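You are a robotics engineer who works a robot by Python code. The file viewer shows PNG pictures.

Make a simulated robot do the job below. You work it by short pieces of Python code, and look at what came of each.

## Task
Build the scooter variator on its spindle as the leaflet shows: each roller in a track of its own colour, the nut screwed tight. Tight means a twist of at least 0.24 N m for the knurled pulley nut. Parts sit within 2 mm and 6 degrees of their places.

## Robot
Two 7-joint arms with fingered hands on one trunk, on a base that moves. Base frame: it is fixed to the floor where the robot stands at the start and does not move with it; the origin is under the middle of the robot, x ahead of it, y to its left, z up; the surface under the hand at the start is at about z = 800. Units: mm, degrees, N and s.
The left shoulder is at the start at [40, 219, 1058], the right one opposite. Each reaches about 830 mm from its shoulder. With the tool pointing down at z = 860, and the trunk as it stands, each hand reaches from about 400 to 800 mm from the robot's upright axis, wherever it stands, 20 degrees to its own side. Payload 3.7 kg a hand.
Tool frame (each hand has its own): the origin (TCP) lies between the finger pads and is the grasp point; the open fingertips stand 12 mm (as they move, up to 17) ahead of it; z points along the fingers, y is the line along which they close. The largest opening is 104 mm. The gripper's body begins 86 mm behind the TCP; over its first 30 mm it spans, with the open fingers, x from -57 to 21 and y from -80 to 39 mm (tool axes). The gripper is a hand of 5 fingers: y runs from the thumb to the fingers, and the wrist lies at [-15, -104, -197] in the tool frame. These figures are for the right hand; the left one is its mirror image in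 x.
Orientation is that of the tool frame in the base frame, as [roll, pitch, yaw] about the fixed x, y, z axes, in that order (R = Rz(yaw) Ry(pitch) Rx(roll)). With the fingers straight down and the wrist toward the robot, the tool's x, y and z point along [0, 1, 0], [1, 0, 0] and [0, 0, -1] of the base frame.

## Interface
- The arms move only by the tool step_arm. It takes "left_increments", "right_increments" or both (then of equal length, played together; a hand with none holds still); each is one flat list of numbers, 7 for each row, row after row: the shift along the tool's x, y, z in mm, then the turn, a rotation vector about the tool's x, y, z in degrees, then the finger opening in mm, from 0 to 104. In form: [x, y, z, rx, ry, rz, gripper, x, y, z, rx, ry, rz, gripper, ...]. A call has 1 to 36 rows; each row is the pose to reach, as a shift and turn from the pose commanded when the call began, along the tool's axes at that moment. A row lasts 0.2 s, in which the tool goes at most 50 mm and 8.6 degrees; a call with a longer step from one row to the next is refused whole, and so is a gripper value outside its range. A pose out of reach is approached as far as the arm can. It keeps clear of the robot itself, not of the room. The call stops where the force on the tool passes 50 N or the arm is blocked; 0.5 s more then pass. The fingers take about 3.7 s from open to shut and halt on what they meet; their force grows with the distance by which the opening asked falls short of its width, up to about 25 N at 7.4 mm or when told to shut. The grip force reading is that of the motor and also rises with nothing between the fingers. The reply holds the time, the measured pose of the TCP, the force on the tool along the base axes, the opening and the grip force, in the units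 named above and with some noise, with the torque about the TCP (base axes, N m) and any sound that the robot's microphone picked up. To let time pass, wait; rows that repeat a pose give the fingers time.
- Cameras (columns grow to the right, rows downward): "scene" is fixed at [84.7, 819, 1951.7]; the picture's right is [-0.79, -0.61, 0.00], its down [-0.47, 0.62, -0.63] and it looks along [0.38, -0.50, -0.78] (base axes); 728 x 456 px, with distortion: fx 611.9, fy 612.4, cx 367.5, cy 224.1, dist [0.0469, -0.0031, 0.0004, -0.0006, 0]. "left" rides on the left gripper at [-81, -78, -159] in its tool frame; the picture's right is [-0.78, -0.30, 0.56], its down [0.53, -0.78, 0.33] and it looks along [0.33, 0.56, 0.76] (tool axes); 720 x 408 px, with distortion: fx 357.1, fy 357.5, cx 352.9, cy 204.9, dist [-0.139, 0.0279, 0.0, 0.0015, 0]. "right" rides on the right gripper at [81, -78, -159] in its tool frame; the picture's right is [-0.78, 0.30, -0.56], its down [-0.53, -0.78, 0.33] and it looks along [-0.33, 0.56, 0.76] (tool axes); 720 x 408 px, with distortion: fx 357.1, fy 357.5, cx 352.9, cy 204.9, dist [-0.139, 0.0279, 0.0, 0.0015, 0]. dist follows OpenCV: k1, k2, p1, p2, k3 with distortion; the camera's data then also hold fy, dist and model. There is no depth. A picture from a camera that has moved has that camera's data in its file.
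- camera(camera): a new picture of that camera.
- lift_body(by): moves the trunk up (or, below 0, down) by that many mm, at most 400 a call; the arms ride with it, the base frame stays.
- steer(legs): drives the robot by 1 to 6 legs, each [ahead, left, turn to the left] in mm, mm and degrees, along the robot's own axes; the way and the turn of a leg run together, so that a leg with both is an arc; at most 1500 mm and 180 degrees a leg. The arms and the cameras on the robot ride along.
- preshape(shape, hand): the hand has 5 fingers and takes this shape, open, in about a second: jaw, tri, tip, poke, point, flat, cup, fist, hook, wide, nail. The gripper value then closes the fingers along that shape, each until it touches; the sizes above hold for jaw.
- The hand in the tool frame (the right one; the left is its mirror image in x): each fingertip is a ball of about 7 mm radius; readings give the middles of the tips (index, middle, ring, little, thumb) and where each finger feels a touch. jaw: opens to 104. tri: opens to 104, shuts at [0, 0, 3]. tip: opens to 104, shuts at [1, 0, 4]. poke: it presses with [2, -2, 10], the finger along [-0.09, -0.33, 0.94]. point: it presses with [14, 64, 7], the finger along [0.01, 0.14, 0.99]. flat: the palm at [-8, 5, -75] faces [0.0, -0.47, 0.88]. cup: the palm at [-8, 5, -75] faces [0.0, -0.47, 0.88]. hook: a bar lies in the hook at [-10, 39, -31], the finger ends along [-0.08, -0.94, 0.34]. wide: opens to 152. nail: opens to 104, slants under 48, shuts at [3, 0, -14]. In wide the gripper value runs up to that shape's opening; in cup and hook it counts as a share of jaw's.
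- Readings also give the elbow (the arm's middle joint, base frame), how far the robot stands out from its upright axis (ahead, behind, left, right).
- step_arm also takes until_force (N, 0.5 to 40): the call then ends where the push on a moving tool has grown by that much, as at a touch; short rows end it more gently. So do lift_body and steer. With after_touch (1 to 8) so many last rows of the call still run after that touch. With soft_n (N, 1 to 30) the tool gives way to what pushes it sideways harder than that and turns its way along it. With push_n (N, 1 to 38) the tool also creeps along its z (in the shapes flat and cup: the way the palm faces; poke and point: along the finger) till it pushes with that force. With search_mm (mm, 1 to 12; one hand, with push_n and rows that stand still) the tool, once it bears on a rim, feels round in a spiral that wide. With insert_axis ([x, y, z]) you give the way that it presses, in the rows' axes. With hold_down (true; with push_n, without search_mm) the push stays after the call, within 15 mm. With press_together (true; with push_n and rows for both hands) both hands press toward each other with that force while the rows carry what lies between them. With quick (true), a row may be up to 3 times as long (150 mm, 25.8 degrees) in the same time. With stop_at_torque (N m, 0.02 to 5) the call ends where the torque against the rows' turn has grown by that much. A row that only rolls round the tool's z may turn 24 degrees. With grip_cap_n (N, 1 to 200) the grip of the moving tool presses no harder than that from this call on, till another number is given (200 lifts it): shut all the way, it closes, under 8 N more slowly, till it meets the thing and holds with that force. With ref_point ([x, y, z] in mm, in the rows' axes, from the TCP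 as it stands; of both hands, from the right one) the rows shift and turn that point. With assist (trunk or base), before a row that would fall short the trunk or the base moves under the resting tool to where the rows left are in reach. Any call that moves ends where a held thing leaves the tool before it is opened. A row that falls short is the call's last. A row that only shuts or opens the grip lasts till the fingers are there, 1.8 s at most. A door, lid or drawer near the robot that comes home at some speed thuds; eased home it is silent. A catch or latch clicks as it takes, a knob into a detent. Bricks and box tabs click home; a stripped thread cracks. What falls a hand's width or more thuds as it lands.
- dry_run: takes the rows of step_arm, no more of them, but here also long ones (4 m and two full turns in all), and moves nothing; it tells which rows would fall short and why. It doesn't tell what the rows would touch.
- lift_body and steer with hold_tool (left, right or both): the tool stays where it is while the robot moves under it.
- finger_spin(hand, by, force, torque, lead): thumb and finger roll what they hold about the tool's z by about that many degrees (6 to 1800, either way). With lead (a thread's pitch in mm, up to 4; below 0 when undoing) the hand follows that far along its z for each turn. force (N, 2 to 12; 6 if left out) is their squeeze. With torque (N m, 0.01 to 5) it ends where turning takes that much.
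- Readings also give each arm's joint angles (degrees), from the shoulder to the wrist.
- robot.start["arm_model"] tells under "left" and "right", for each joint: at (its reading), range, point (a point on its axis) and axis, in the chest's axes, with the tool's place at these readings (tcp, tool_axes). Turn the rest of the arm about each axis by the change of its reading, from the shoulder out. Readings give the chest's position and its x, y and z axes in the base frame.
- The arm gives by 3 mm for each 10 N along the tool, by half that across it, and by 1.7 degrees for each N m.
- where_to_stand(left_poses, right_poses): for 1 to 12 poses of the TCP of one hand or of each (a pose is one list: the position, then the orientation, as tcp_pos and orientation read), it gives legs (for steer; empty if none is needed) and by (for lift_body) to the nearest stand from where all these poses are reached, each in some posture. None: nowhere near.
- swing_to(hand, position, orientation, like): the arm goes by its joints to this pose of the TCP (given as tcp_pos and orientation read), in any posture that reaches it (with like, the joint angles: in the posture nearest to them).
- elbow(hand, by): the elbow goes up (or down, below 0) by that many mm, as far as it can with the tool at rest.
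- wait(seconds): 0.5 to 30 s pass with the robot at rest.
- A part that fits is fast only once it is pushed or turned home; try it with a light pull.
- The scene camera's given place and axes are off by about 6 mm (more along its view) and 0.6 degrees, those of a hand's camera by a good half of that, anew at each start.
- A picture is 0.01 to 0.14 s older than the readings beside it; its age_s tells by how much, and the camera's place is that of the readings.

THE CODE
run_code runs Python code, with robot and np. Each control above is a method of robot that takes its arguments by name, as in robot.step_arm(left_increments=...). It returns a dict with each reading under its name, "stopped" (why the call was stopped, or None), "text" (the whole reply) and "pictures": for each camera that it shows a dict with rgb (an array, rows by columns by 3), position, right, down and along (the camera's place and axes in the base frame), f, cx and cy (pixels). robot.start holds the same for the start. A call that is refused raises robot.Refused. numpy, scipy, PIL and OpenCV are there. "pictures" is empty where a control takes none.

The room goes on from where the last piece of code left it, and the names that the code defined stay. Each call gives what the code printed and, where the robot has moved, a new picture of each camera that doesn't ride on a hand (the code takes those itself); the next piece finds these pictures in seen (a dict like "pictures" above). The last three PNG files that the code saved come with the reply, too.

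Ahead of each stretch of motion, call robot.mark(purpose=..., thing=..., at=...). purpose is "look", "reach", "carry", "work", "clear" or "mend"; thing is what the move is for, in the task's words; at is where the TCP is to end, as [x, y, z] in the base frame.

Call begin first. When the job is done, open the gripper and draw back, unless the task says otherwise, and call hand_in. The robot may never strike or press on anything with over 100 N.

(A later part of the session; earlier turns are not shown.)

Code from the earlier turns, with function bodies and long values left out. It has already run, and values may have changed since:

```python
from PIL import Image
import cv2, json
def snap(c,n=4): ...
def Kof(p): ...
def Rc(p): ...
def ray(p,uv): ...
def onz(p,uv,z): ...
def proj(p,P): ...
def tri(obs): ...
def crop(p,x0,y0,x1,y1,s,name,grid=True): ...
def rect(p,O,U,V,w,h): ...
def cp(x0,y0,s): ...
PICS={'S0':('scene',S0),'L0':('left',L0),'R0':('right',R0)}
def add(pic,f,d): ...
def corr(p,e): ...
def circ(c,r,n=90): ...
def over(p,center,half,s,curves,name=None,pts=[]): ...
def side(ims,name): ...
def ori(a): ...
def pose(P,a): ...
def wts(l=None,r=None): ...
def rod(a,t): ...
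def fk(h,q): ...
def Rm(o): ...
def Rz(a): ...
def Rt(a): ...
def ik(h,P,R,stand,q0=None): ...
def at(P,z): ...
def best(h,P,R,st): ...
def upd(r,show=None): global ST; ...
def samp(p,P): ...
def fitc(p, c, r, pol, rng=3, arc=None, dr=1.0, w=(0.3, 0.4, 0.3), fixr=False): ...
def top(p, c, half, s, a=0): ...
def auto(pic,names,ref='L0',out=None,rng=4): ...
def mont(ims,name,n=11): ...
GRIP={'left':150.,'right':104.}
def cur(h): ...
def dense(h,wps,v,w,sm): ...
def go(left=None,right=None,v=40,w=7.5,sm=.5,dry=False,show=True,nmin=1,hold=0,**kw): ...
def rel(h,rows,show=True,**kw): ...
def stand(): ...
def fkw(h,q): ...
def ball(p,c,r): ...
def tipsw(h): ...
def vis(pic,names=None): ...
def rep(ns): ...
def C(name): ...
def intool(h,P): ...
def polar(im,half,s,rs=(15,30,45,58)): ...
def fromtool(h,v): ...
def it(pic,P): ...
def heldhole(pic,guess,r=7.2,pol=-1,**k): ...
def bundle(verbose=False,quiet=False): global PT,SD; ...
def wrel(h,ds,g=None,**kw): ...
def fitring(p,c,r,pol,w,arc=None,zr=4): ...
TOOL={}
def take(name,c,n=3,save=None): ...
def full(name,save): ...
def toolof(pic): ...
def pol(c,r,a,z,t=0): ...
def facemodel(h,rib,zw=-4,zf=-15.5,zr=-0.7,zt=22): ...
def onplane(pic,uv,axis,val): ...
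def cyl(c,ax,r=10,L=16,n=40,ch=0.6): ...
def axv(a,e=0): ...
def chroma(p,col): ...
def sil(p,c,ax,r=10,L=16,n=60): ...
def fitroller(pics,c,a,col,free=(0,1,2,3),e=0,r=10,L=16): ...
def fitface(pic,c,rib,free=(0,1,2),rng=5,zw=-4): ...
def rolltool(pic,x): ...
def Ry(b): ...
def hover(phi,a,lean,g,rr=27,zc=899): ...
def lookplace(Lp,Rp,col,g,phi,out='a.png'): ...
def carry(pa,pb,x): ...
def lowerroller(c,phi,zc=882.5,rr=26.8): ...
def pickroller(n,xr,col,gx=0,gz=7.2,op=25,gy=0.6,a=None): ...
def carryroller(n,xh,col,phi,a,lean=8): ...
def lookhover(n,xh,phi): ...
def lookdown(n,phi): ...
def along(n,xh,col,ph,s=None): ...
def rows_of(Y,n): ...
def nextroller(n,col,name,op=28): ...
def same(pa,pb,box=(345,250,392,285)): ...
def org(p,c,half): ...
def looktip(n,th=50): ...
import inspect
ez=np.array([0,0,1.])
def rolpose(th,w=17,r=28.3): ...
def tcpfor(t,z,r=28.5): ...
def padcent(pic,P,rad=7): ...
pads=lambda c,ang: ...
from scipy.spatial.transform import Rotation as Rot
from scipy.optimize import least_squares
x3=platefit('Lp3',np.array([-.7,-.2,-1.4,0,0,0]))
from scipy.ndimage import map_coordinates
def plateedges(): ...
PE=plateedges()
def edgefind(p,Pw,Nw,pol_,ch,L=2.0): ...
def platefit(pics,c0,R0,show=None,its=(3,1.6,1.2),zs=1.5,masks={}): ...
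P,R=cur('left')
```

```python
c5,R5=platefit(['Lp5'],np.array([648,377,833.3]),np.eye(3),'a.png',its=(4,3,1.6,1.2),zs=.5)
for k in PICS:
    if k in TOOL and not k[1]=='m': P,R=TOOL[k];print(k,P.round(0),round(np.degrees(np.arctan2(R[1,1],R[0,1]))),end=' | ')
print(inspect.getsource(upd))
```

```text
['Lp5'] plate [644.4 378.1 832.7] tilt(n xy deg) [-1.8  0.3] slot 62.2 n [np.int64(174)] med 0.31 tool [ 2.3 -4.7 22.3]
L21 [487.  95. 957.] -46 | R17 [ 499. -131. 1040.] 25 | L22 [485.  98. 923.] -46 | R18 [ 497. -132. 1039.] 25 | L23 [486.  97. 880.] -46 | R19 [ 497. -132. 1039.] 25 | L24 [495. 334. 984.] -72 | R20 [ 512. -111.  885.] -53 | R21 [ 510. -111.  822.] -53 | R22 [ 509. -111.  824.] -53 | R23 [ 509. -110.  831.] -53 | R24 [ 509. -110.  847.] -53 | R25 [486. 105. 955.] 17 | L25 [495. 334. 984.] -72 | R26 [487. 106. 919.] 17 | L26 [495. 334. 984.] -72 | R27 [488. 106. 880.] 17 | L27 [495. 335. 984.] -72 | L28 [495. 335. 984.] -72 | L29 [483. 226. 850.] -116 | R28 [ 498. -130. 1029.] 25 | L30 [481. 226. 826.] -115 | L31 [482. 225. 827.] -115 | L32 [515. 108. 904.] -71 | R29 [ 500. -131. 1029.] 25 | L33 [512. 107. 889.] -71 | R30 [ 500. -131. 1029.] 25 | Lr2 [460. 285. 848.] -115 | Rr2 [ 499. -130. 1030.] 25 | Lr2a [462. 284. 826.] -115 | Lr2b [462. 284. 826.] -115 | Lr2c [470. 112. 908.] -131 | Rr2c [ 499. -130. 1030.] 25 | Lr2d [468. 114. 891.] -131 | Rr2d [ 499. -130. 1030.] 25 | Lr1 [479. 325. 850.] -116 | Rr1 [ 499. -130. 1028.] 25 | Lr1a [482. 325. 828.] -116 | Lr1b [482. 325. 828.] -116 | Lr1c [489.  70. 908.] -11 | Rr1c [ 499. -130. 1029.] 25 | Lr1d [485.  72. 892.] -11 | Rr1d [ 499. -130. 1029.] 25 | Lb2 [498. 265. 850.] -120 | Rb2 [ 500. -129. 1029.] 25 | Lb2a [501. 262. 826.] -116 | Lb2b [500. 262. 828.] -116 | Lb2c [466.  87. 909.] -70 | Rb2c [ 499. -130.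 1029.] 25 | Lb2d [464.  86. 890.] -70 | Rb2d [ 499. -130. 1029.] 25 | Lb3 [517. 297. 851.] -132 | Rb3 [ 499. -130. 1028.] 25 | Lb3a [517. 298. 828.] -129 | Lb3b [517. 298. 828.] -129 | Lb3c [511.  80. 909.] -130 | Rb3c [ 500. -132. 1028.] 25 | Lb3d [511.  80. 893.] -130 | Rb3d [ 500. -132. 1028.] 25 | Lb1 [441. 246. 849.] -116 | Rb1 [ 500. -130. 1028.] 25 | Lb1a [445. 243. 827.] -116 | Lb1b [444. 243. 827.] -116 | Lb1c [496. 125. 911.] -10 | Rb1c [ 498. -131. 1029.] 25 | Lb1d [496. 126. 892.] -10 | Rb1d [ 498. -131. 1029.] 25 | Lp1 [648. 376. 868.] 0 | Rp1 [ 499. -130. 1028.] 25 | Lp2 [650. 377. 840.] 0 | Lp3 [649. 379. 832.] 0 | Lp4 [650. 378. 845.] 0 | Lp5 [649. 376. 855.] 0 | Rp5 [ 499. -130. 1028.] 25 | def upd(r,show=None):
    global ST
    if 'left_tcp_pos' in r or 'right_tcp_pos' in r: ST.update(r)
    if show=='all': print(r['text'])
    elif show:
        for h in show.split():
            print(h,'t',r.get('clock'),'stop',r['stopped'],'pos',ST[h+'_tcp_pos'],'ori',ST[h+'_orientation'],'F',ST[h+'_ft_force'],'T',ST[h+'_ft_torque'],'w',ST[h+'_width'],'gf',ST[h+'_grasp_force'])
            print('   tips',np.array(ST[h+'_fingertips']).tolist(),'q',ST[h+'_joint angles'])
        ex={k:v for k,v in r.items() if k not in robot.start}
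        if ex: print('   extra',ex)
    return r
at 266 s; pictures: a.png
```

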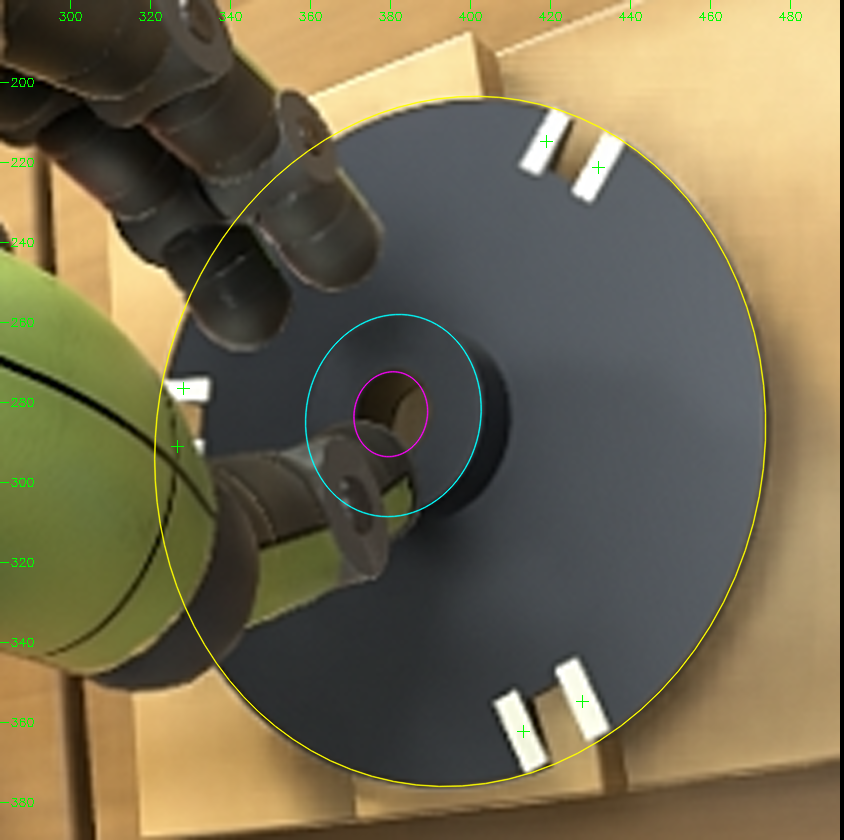

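```python
def shift(a,b,box):
    A=cv2.cvtColor(PICS[a][1]['rgb'],cv2.COLOR_RGB2GRAY).astype(np.float32);B=cv2.cvtColor(PICS[b][1]['rgb'],cv2.COLOR_RGB2GRAY).astype(np.float32)
    x0,y0,x1,y1=box;m=8;f=lambda I:cv2.resize(np.hypot(cv2.Sobel(I,-1,1,0),cv2.Sobel(I,-1,0,1))**.5,None,fx=5,fy=5,interpolation=cv2.INTER_CUBIC)
    r=cv2.matchTemplate(f(B)[5*(y0-m):5*(y1+m),5*(x0-m):5*(x1+m)],f(A)[5*y0:5*y1,5*x0:5*x1],cv2.TM_CCOEFF_NORMED);_,s,_,l=cv2.minMaxLoc(r);return round(l[0]/5-m,1),round(l[1]/5-m,1),round(s,2)
side([crop(PICS[k][1],250,160,420,400,2,None) for k in('R22','R23','R24','R25','R26')],'a.png')
for a,b in(('R22','R23'),('R23','R24'),('R24','R25'),('R25','R26')): print(a,b,shift(a,b,(300,230,380,320)))
print(shift('L21','L22',(345,250,385,290)),shift('Lp3','Lp4',(345,250,380,285)),shift('Lp3','Lp4',(395,185,430,215)),shift('Lp3','Lp4',(385,335,420,365)))
for a in (-150,-135,-101,85,100):
    print(a);go(left=[(np.array([645,378,850.]),a,100),(np.array([645,378,820.]),a,100),(np.array([570,238,958.]),a-3,100),(np.array([490,98,950.]),a-6,100),(np.array([490,98,895.]),a-6,100)],dry=True,v=50,w=8.5)
```

```text
R22 R23 (-0.8, -2.4, 0.84)
R23 R24 (0.0, -0.2, 0.97)
R24 R25 (0.2, 1.0, 0.54)
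R25 R26 (-0.4, 0.6, 0.76)
(1.2, 0.0, 0.77) (0.8, -0.4, 0.81) (1.0, 0.2, 0.97) (1.0, -0.8, 0.95)
-150
29 rows: every row is in reach
left fingertips at the last pose, as now bent (base frame): [[471.0, 100.0, 890.0], [478.0, 85.0, 890.0], [506.0, 79.0, 949.0], [511.0, 69.0, 956.0], [505.0, 106.0, 891.0]]
-135
27 rows: every row is in reach
left fingertips at the last pose, as now bent (base frame): [[471.0, 96.0, 890.0], [482.0, 82.0, 890.0], [511.0, 84.0, 949.0], [518.0, 76.0, 956.0], [503.0, 109.0, 891.0]]
-101
23 rows: every row is in reach
left fingertips at the last pose, as now bent (base frame): [[476.0, 86.0, 890.0], [492.0, 81.0, 890.0], [515.0, 98.0, 949.0], [526.0, 96.0, 956.0], [494.0, 115.0, 891.0]]
85
21 rows: every row is in reach
left fingertips at the last pose, as now bent (base frame): [[501.0, 113.0, 890.0], [485.0, 116.0, 890.0], [464.0, 96.0, 949.0], [453.0, 98.0, 956.0], [486.0, 82.0, 891.0]]
100
23 rows: every row is in reach
left fingertips at the last pose, as now bent (base frame): [[497.0, 115.0, 890.0], [480.0, 114.0, 890.0], [465.0, 90.0, 949.0], [454.0, 88.0, 956.0], [491.0, 82.0, 891.0]]
at 268 s; pictures: scene, a.png
```

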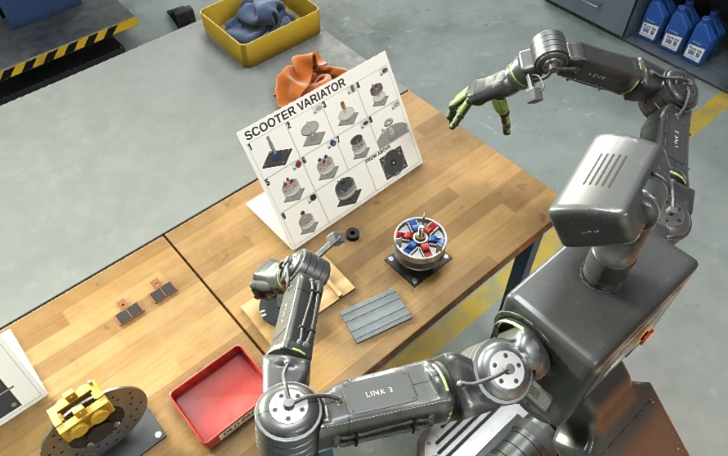

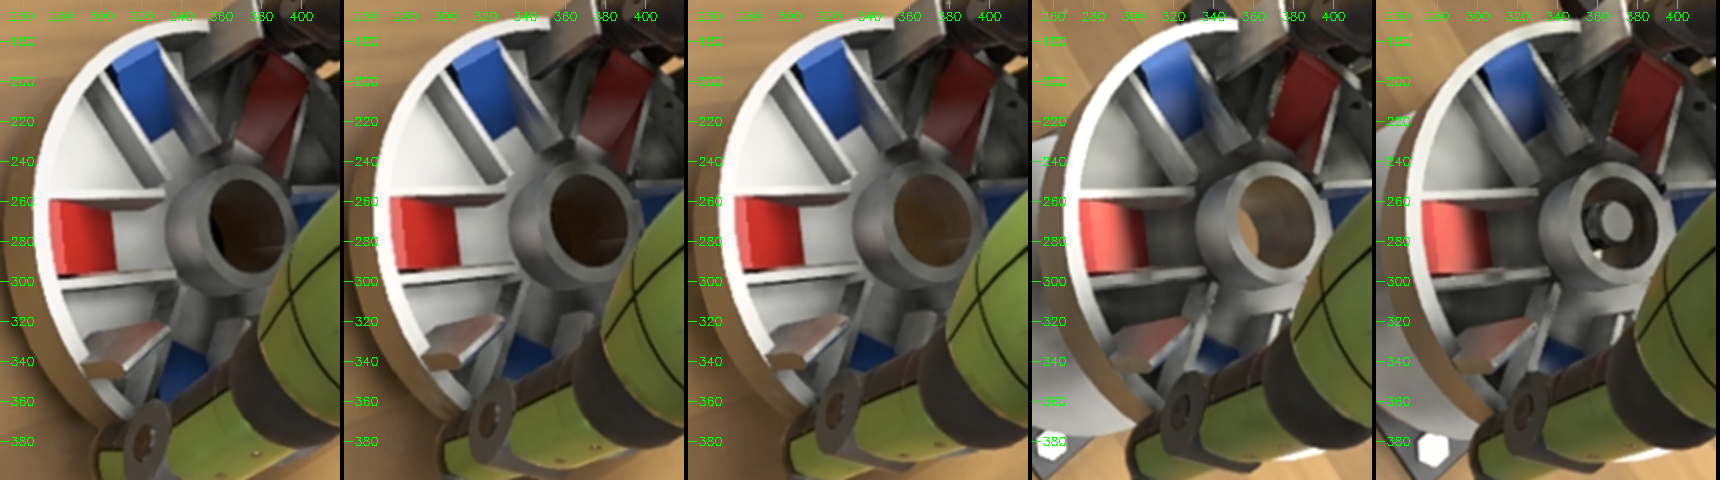

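```python
ks=[]
for k in PICS:
    if PICS[k][0]=='left' and k not in TOOL:
        P,R=toolof(k);print(k,P.round(1),round(np.degrees(np.arctan2(R[1,1],R[0,1]))),end=' | ')
        if P[2]<850 and P[0]>740: ks.append(k)
print(ks)
side([crop(PICS[k][1],290,150,500,408,2,None) for k in ks[:4]],'a.png')
side([crop(PICS[k][1],290,150,500,408,2,None) for k in ks[4:8]],'b.png')
if len(ks)>8: side([crop(PICS[k][1],290,150,500,408,2,None) for k in ks[8:12]],'c.png')
```

```text
Traceback (most recent call last):
  File "code104", line 4, in <module>
    P,R=toolof(k);print(k,P.round(1),round(np.degrees(np.arctan2(R[1,1],R[0,1]))),end=' | ')
        ~~~~~~^^^
  File "code43", line 9, in toolof
    def toolof(pic): return TOOL[pic]
                            ~~~~^^^^^
KeyError: 'L0'
at 268 s; pictures: none, as the robot has not moved
```

```python
p0=PICS['Lp5'][1];P0,R0=TOOL['Lp5']
A=lambda p:np.array([p['right'],p['down'],p['along']]).T
Rtc=R0.T@A(p0);ptc=R0.T@(np.array(p0['position'])-P0)
ks=[]
for k in PICS:
    if PICS[k][0]=='left' and k not in TOOL:
        p=PICS[k][1];R=A(p)@Rtc.T;P=np.array(p['position'])-R@ptc;print(k,P.round(1),round(np.degrees(np.arctan2(R[1,1],R[0,1]))),R[:,2].round(2))
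        if P[2]<850 and P[0]>740: ks.append(k)
print(ks)
side([crop(PICS[k][1],290,150,500,408,2,None) for k in ks[:4]],'a.png')
side([crop(PICS[k][1],290,150,500,408,2,None) for k in ks[4:8]],'b.png')
if len(ks)>8: side([crop(PICS[k][1],290,150,500,408,2,None) for k in ks[8:12]],'c.png')
```

```text
L0 [ 326.   362.3 1159.3] 0 [ 0. -0. -1.]
L1 [ 498.1  452.3 1158.5] -12 [-0. -0. -1.]
L2 [841.2 353.3 925.6] -22 [ 0.  0. -1.]
L3 [873.3 330.8 815.2] -22 [-0.01  0.   -1.  ]
L3b [873.3 330.8 815.4] -22 [-0.01  0.   -1.  ]
L4 [774.9 324.  848. ] -58 [ 0.01 -0.   -1.  ]
L5 [772.9 323.2 813. ] -58 [ 0. -0. -1.]
L6 [775.1 322.6 846.9] -58 [ 0. -0. -1.]
L7 [787.8 296.1 813.4] -40 [-0. -0. -1.]
L8 [787.6 295.  814.3] -40 [-0.01 -0.01 -1.  ]
L9 [787.1 297.  818.3] -40 [-0.   -0.01 -1.  ]
L10 [787.8 297.  825. ] -40 [ 0.   -0.01 -1.  ]
L11 [787.9 296.8 825.3] -40 [ 0.   -0.01 -1.  ]
L12 [795.1 291.6 806.4] -32 [ 0.    0.01 -1.  ]
L13 [795.5 292.2 810.1] -32 [-0.    0.01 -1.  ]
L14 [794.7 292.  816.6] -32 [-0.    0.01 -1.  ]
L15 [481.2  93.5 942.1] -48 [ 0. -0. -1.]
L16 [483.5  95.  906.3] -48 [-0.01  0.01 -1.  ]
L17 [483.4  94.4 840.5] -48 [-0.01  0.01 -1.  ]
L18 [573.3 188.6 862.5] -44 [-0. -0. -1.]
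L19 [570.9 187.5 828.3] -44 [-0.   -0.01 -1.  ]
L20 [570.9 187.5 828.1] -44 [-0.   -0.01 -1.  ]
['L3', 'L3b', 'L4', 'L5', 'L6', 'L7', 'L8', 'L9', 'L10', 'L11', 'L12', 'L13', 'L14']
at 268 s; pictures: a.png, b.png, c.png
```

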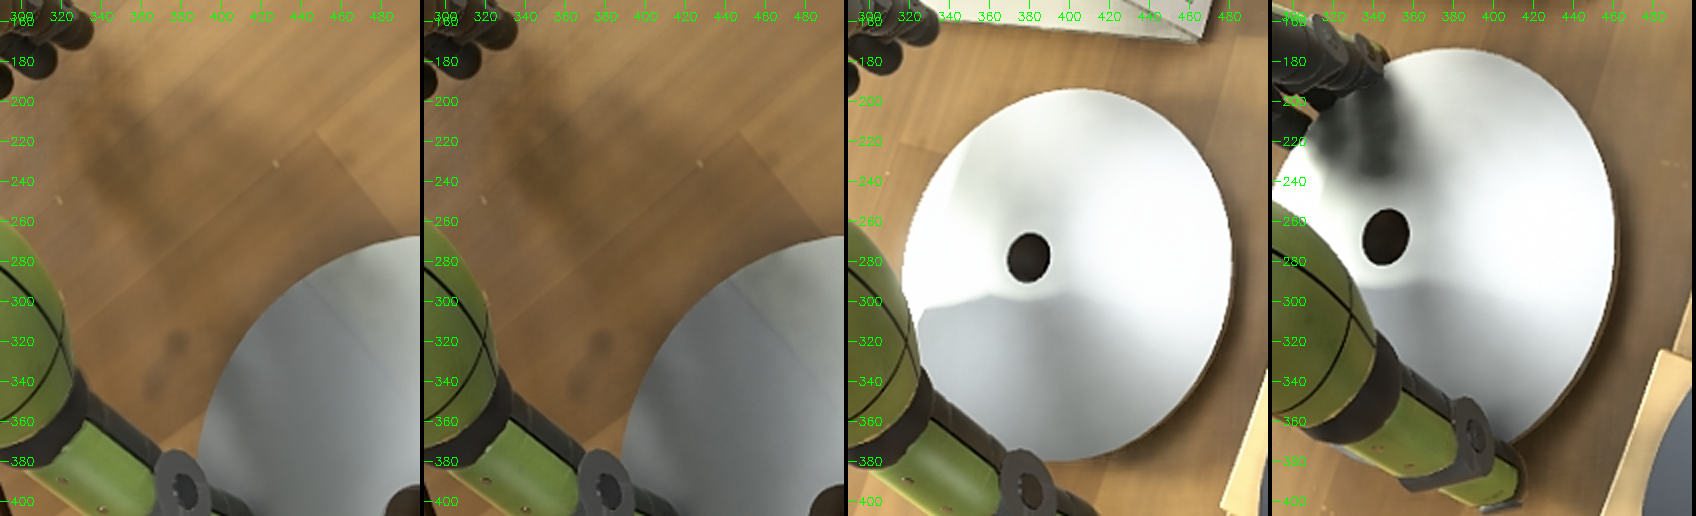

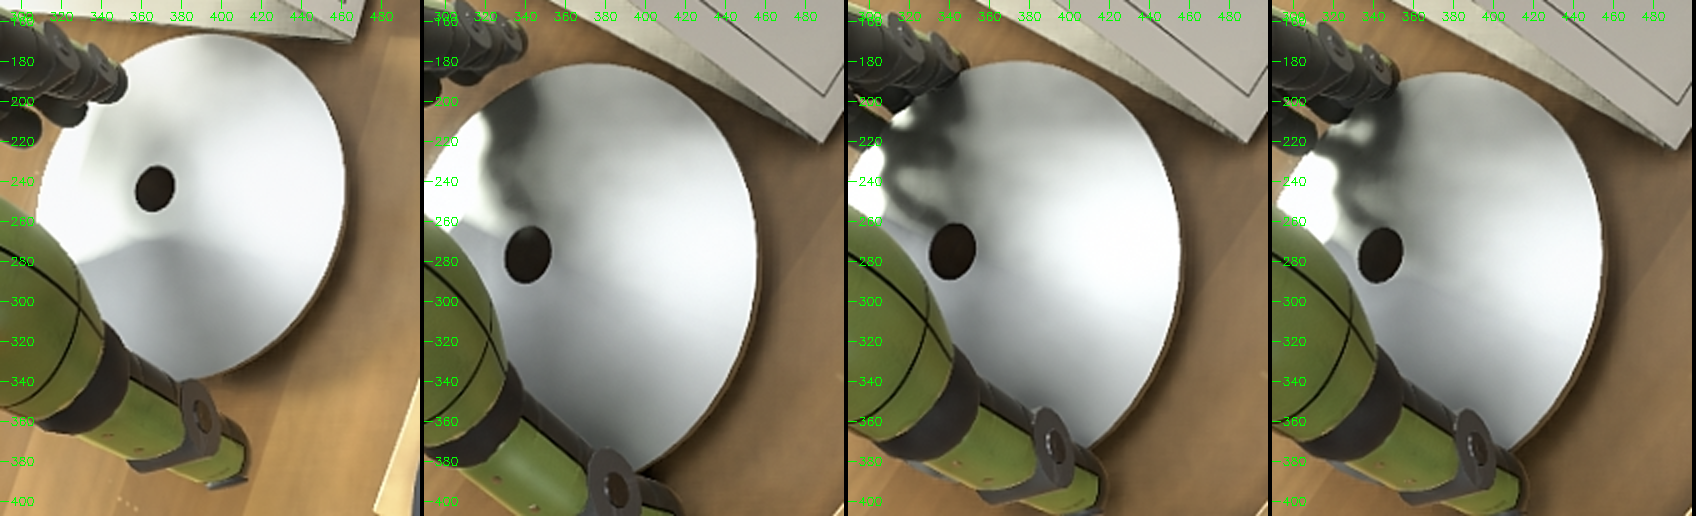

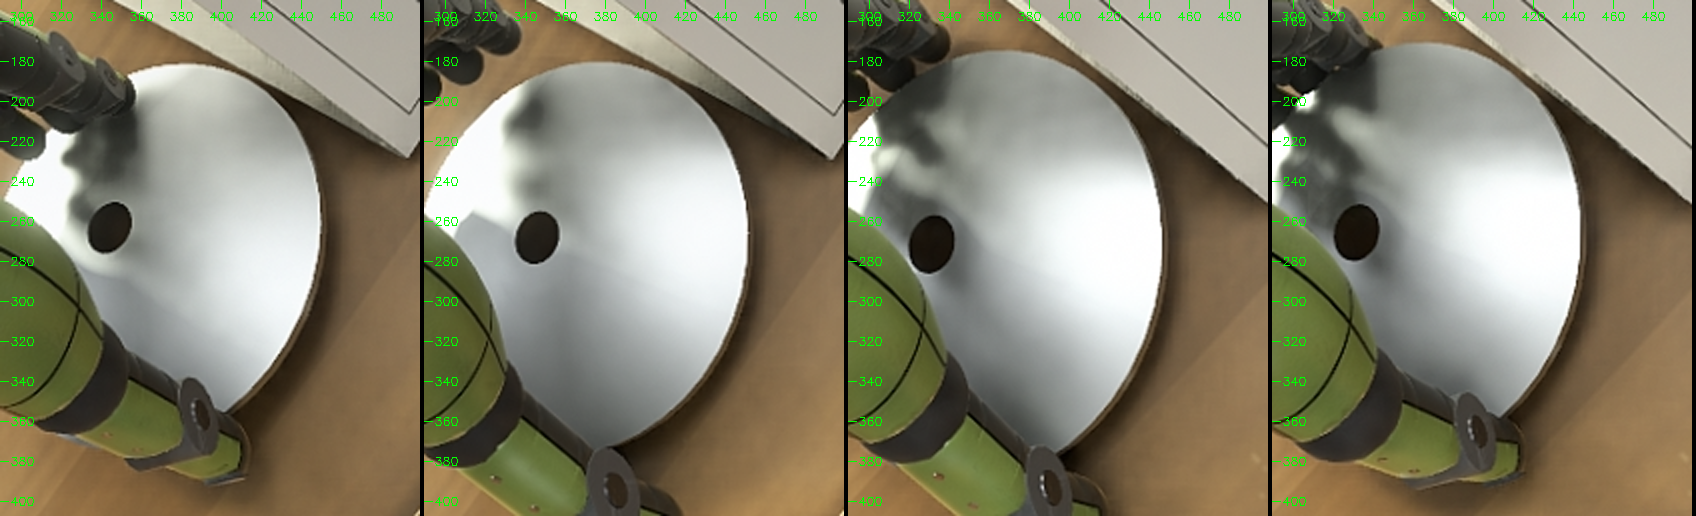

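```python
def Rx(a): return Rot.from_euler('x',a,degrees=True).as_matrix()
robot.mark(purpose='mend',thing='ramp plate',at=[637,380,819])
RG=Rt(-105)@Rx(-1)
go(left=[(np.array([636.9,380.3,851.]),RG,100)],w=8.3)
r=upd(robot.preshape(shape='wide',hand='left'),'left');GRIP['left']=152
take('Lp6','left',3,'b.png')
c6,R6=platefit(['Lp6'],np.array([644.4,378.1,833.3]),Rz(1.4),'a.png',its=(4,3,1.6,1.2),zs=.5)
```

```text
left t 271.7 stop None pos [636.7, 380.2, 850.1] ori [178.6, -0.1, -15.1] F [1.1, 1.0, -0.1] T [0.0, 0.01, 0.02] w 97.9 gf 0.1
   tips [[-9.8, 54.9, 3.8], [8.2, 56.2, 3.4], [25.3, -7.6, -55.3], [36.2, -7.9, -61.4], [-0.2, -58.1, 2.3]] q [98.8, 60.7, -106.0, 77.3, 134.4, -76.6, -84.8]
   extra {"left joints allow a turn about the tool's z of": [100.0, -230.0]}
left t 272.7 stop None pos [636.8, 380.4, 850.1] ori [178.8, 0.1, -14.8] F [0.6, -0.7, -0.4] T [-0.03, 0.03, -0.02] w 150.2 gf 0.1
   tips [[-7.2, 82.2, -13.3], [11.3, 80.7, -11.1], [28.9, 78.0, -13.4], [46.6, 68.3, -29.3], [0.6, -83.1, -14.5]] q [98.8, 60.7, -106.0, 77.3, 134.4, -76.6, -84.6]
['Lp6'] plate [647.3 377.5 833.4] tilt(n xy deg) [-0.4  0.3] slot 62.8 n [np.int64(177)] med 0.35 tool [10.9 -0.3 16.6]
at 273 s; pictures: scene, b.png, a.png
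```

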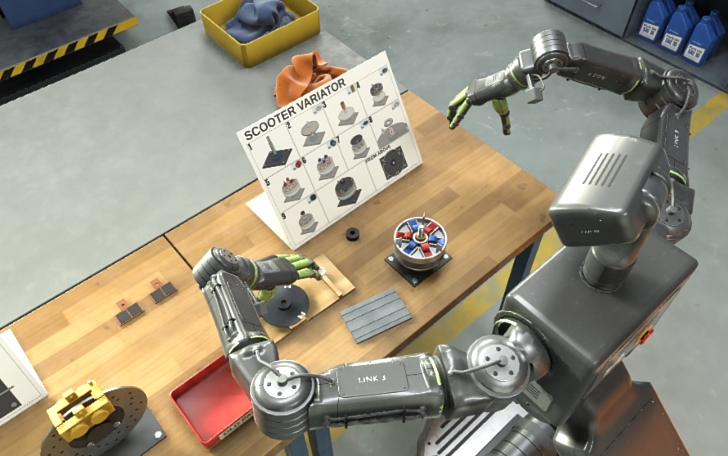

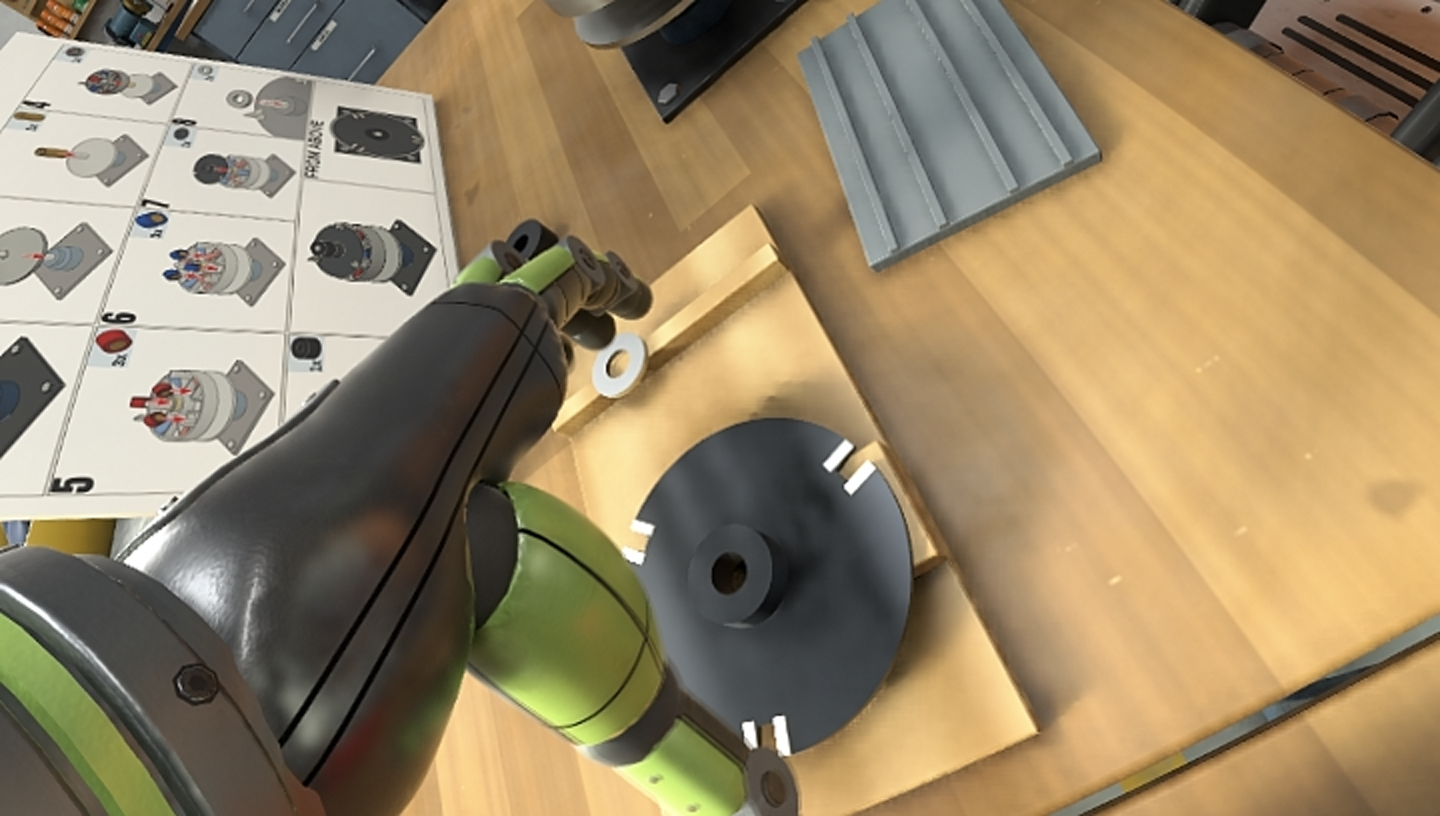

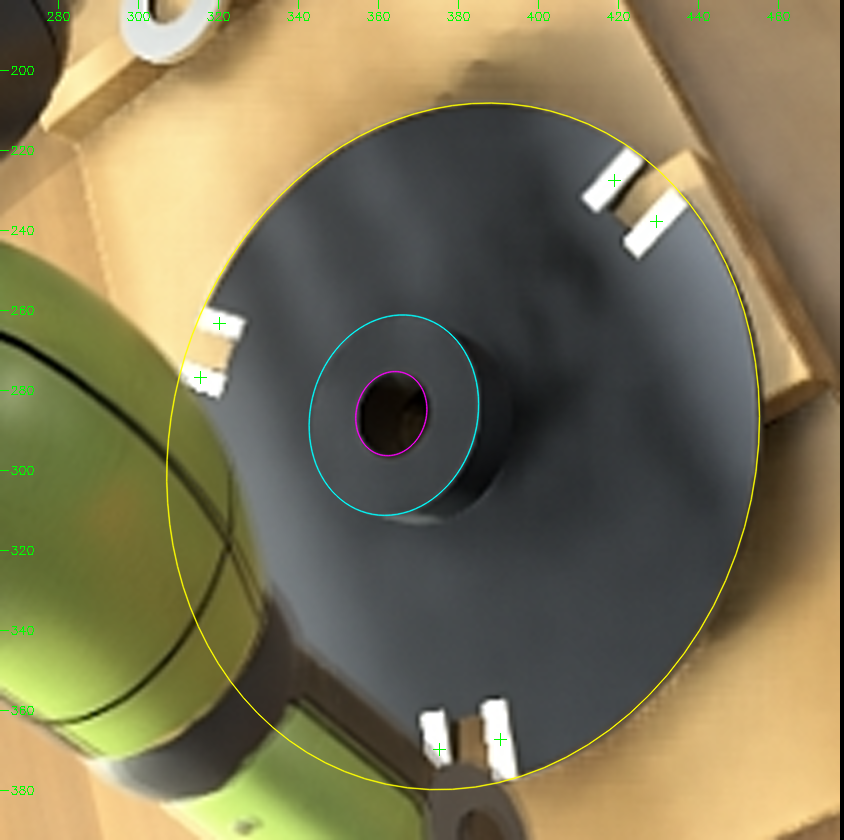

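```python
xh=cur('left')[1][:,0]
P,R=cur('left')
rows=[list((xh*x-ez*z)@R)+[0,0,0,g] for x,z,g in[(.5,2,144),(1.2,5,137),(2,9,130),(2.5,13,124),(2.5,17,119),(2.5,21,115),(2.5,25,115),(2.5,28,111),(2.5,30,111),(2.5,31.5,111),(2.5,33,111),(2.5,34,111),(2.5,35,111),(2.5,36,111)]]
r=rel('left',rows,until_force=2.5,grip_cap_n=200)
take('Lp7','left',2)
c7,R7=platefit(['Lp7'],c6,R6,'a.png',zs=.5)
```

```text
left t 277.9 stop stopped in row 11 (left hand): the force on the tool changed by as much as was asked; the commanded pose now lies on the row's line, as far along as the tool got pos [639.1, 379.8, 819.4] ori [178.8, 0.1, -14.8] F [-0.9, -0.8, 0.9] T [0.01, -0.02, -0.04] w 110.0 gf 7.3
   tips [[-6.4, 56.9, 3.7], [11.3, 59.0, 2.5], [28.0, 57.3, 0.6], [43.6, 54.8, -18.2], [-1.0, -54.9, 2.2]] q [94.5, 59.8, -105.5, 75.8, 134.0, -74.1, -87.1]
   extra {'left_touch': [[-4.6, 52.0, 1.6], [11.0, 52.9, 2.2], [24.3, 52.3, 0.7], None, [1.1, -48.3, -0.4]], "left joints allow a turn about the tool's z of": [100.0, -230.0], 'stopped in row 11 (left hand)': "the force on the tool changed by as much as was asked; the commanded pose now lies on the row's line, as far along as the tool got"}
['Lp7'] plate [647.7 375.3 831.8] tilt(n xy deg) [-1.1  1.3] slot 65.4 n [np.int64(124)] med 0.22 tool [  9.4   2.4 -12.4]
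at 278 s; pictures: scene, a.png
```

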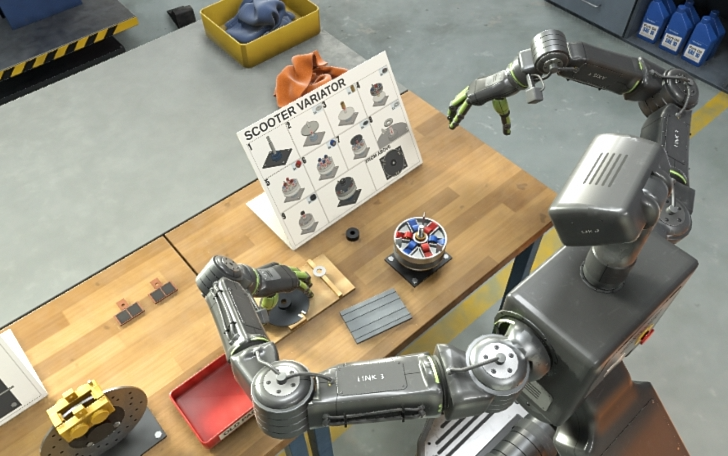

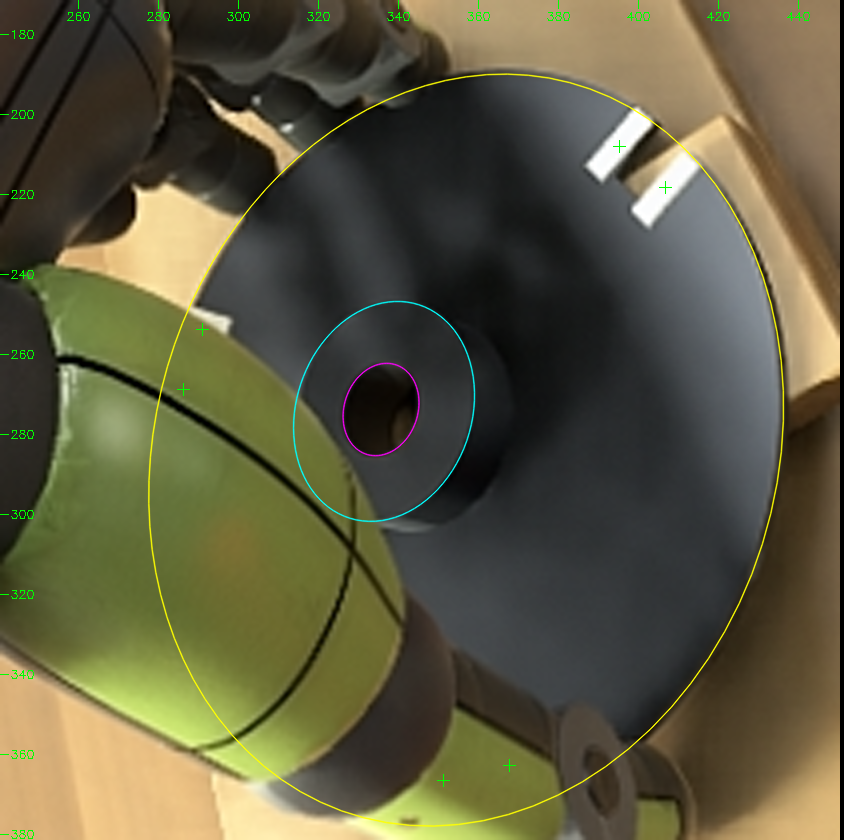

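```python
r=rel('left',[[0,0,0.7,0,0,0,95]]*2)
take('Lp8','left',1)
robot.mark(purpose='carry',thing='ramp plate',at=[482,101,897])
r=wrel('left',[z*ez for z in(1.5,4,7)])
take('Lp9','left',2)
c8,R8=platefit(['Lp8'],c7,R7)
c9,R9=platefit(['Lp9'],c8+[0,0,6],R8,'a.png')
```

```text
left t 281.4 stop None pos [637.8, 379.7, 821.1] ori [178.7, 0.0, -14.9] F [-0.5, 0.0, 4.0] T [0.03, 0.02, -0.01] w 98.3 gf 12.1
   tips [[-6.2, 55.0, 4.2], [10.7, 56.8, 5.2], [27.5, 55.0, -0.5], [42.2, 51.7, -16.9], [-0.2, -56.0, 1.6]] q [94.5, 59.9, -105.4, 75.8, 134.1, -74.3, -87.2]
   extra {'left_touch': [[-4.9, 48.3, 1.6], [11.5, 50.9, 3.9], [25.6, 50.3, 2.0], None, [0.3, -51.4, -0.6]], "left joints allow a turn about the tool's z of": [100.0, -230.0]}
left t 282.8 stop None pos [639.8, 379.5, 827.5] ori [178.7, 0.0, -14.8] F [-0.2, 0.3, 1.1] T [-0.02, 0.0, 0.01] w 94.1 gf 3.6
   tips [[-5.3, 47.1, 6.0], [10.1, 50.4, 4.3], [25.7, 51.8, 0.7], [42.0, 49.3, -15.0], [-0.1, -45.8, 5.1]] q [95.1, 60.0, -105.0, 75.9, 133.9, -74.9, -86.6]
   extra {'left_touch': [[-4.6, 45.1, 12.1], None, None, None, [1.0, -37.1, -1.4]], "left joints allow a turn about the tool's z of": [100.0, -230.0]}
['Lp8'] plate [647.7 376.8 830. ] tilt(n xy deg) [-0.9  0.5] slot 65.3 n [np.int64(110)] med 0.2 tool [10.3  0.5 -8.9]
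['Lp9'] plate [647.7 376.5 836.4] tilt(n xy deg) [-1.1  3.3] slot 63.3 n [np.int64(37)] med 0.14 tool [ 8.4  1.1 -8.9]
at 283 s; pictures: scene, a.png
```

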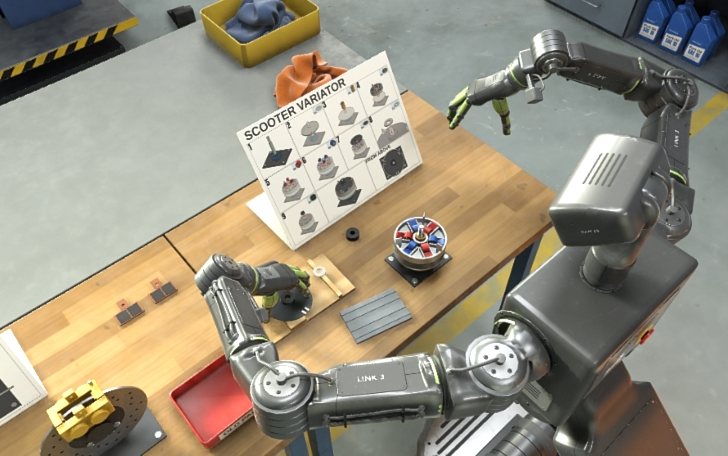

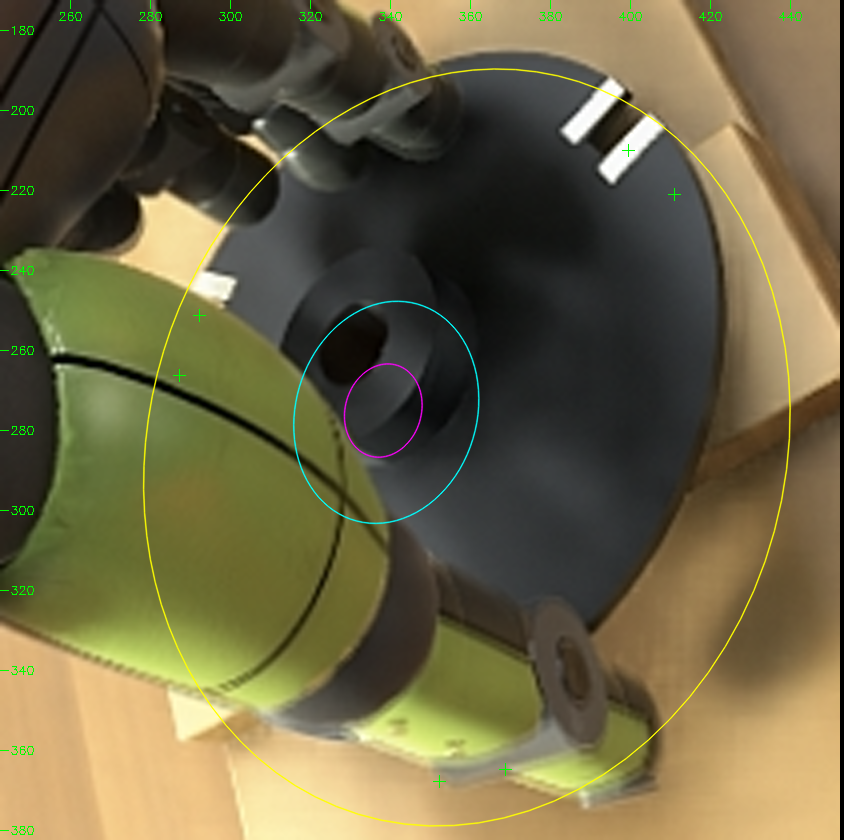

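```python
p=C('Lp9')
obs=[(np.array([0,0,0.]),(330.7,258.2)),(np.array(pads(np.array([0,0,-10.]),61)[2]),(400.2,209.5)),(np.array(pads(np.array([0,0,-10.]),61)[3]),(390.5,199.7)),(np.array(pads(np.array([0,0,-10.]),61)[4]),(294.3,243))]
rim=np.array([(370,184.8),(415,215),(422.5,250),(418.5,280),(407,308),(392,329)])
def f(x):
    R=Rot.from_rotvec(np.radians(x[3:])).as_matrix()@R8
    q=proj(p,x[:3]+circ(np.array([0,0,-10.4]),53,) @R.T); q=np.vstack([q[:-1]+(q[1:]-q[:-1])*u for u in np.linspace(0,1,20)])
    return np.r_[np.concatenate([proj(p,x[:3]+R@m)[0]-u for m,u in obs]),[np.linalg.norm(q-u,axis=1).min() for u in rim]]
s=least_squares(f,np.r_[645,365,835,10,0,0],diff_step=1e-4);print(s.x.round(1),s.fun.round(1))
c9,R9=platefit(['Lp9'],s.x[:3],Rot.from_rotvec(np.radians(s.x[3:])).as_matrix()@R8,'a.png')
take('S9','scene',4);over(C('S9'),np.array([645,378,820]),60,8,[],'b.png');full('Lp9','c.png')
for k in('Lp1','Lp6'): Image.fromarray(top(C(k),np.array([645,378,820.]),85,4)).save(k+'.png')
side([top(C(k),np.array([645,378,820.]),85,4) for k in('Lp1','Lp6')],'c.png')
```

```text
[648.4 361.7 832.1   5.5  -0.9  -1.6] [-0.5  0.1 -0.2 -0.1  0.   0.5  0.3 -0.   0.4  0.1  0.3  0.2  0.1  0.3]
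['Lp9'] plate [648.6 361.3 831.4] tilt(n xy deg) [-1.7 -6.2] slot 63.9 n [np.int64(117)] med 0.28 tool [13.1 15.4 -3.5]
b.png crop 224 245 8
at 286 s; pictures: Lp1.png, Lp6.png, c.png
```

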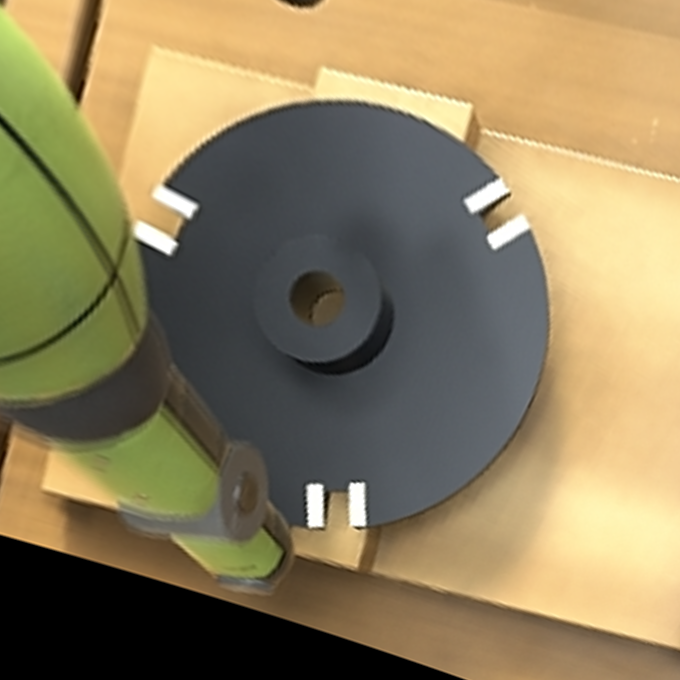

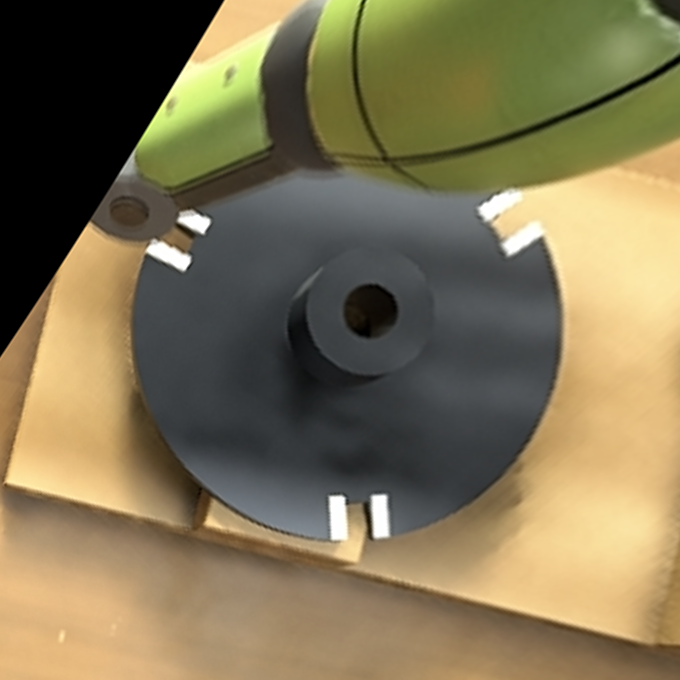

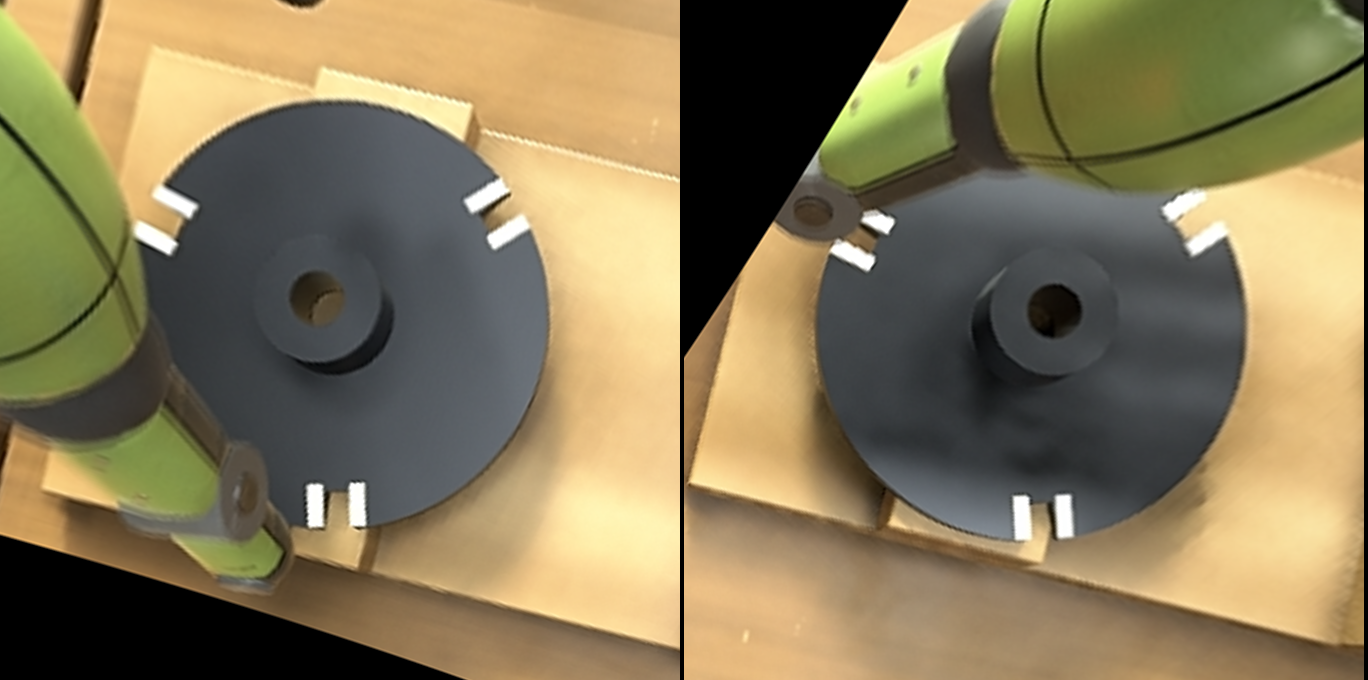

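```python
robot.mark(purpose='mend',thing='ramp plate',at=[642,368,814])
P,R=cur('left');xh,yh=R[:,0],at(R[:,1],0)
rows=[list((xh*x+yh*y+ez*z)@R)+[0,0,0,g] for x,y,z,g in[(0,-.5,2,95),(0,-1,4,95),(0,-1,6.5,95),(0,-1,8,135),(1,0,8,135),(2,2,8,135),(3,5,8,135),(4,8,7,135),(4.5,11,6,135),(4.5,12,5,135)]]
r=rel('left',rows)
take('Lq1','left',2)
c1,R1=platefit(['Lq1'],np.array([649,362.5,832.5]),Rz(3),'a.png',its=(4,3,1.6,1.2),zs=1)
```

```text
left t 286.2 stop stopped in row 2 (left hand): the held thing left the tool; the commanded pose is now the measured one pos [638.1, 380.1, 828.1] ori [178.9, 0.0, -14.9] F [-0.2, -0.4, 1.1] T [-0.03, 0.03, -0.02] w 93.8 gf 0.1
   tips [[-6.2, 54.5, 4.0], [11.1, 53.6, 4.7], [26.7, 55.6, 0.4], [42.6, 54.4, -16.0], [0.9, -54.6, 2.9]] q [95.3, 60.2, -104.9, 76.2, 133.8, -75.0, -86.3]
   extra {'left_touch': [None, [7.1, 56.7, 11.9], None, None, None], "left joints allow a turn about the tool's z of": [100.0, -230.0], 'stopped in row 2 (left hand)': 'the held thing left the tool; the commanded pose is now the measured one'}
['Lq1'] plate [649.7 362.7 831.2] tilt(n xy deg) [-1.  -1.1] slot 64.1 n [np.int64(120)] med 0.23 tool [15.7 13.9 -2.8]
at 287 s; pictures: scene, a.png
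```

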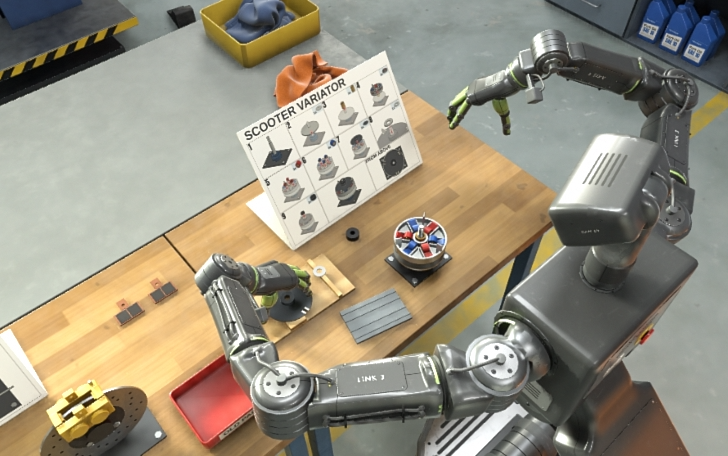

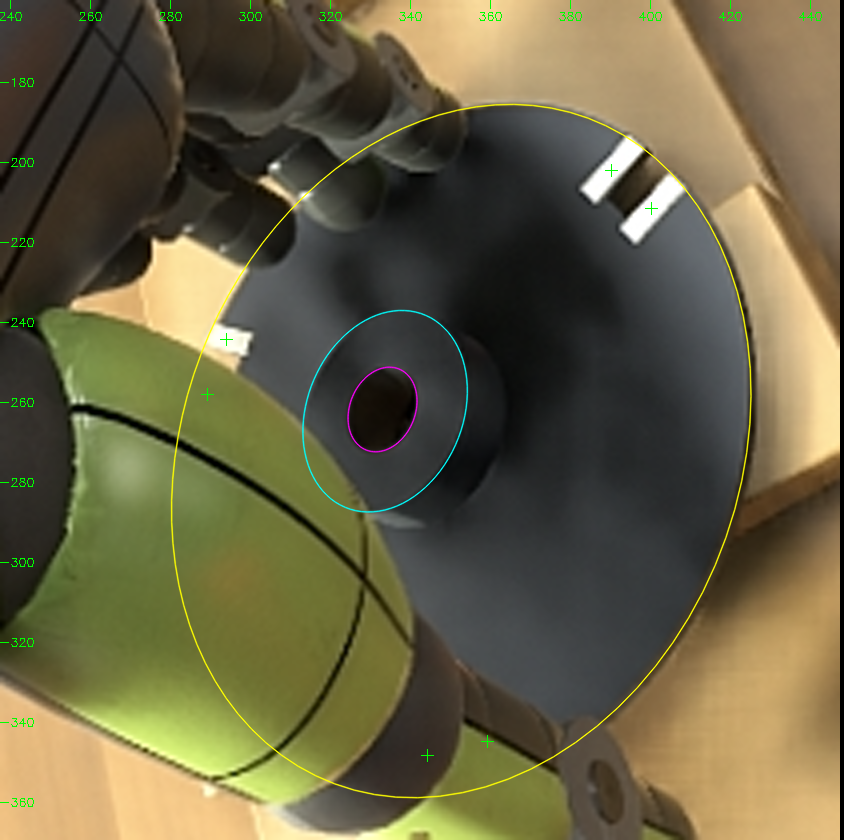

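```python
P,R=cur('left');xh,yh=R[:,0],at(R[:,1],0)
rows=[list((xh*x+yh*y+ez*z)@R)+[0,0,0,g] for x,y,z,g in[(0,0,3,95),(0,0,4,128),(0,0,4,128),(2,3,4,128),(4,6,4,128),(5.5,9,3,128),(6,11,1,128),(6,11.5,0,128)]]
r=rel('left',rows)
take('Lq2','left',2)
c1,R1=platefit(['Lq2'],np.array([649.5,362.7,831.5]),Rz(3),'a.png',its=(4,3,1.6,1.2),zs=1)
```

```text
left t 290.7 stop None pos [640.7, 366.5, 829.6] ori [178.9, 0.0, -14.9] F [-0.4, 0.5, -0.6] T [-0.04, -0.03, 0.0] w 127.0 gf 0.1
   tips [[-6.1, 71.2, -3.8], [11.3, 71.8, -2.4], [28.0, 71.8, -7.2], [43.5, 65.9, -26.1], [-0.8, -71.4, -4.9]] q [94.9, 58.6, -104.3, 76.0, 133.6, -74.3, -85.0]
   extra {"left joints allow a turn about the tool's z of": [100.0, -230.0]}
['Lq2'] plate [649.2 363.8 833.3] tilt(n xy deg) [ 1.1 -1.7] slot 63.7 n [np.int64(154)] med 0.34 tool [ 8.9  0.5 -3.7]
at 291 s; pictures: scene, a.png
```

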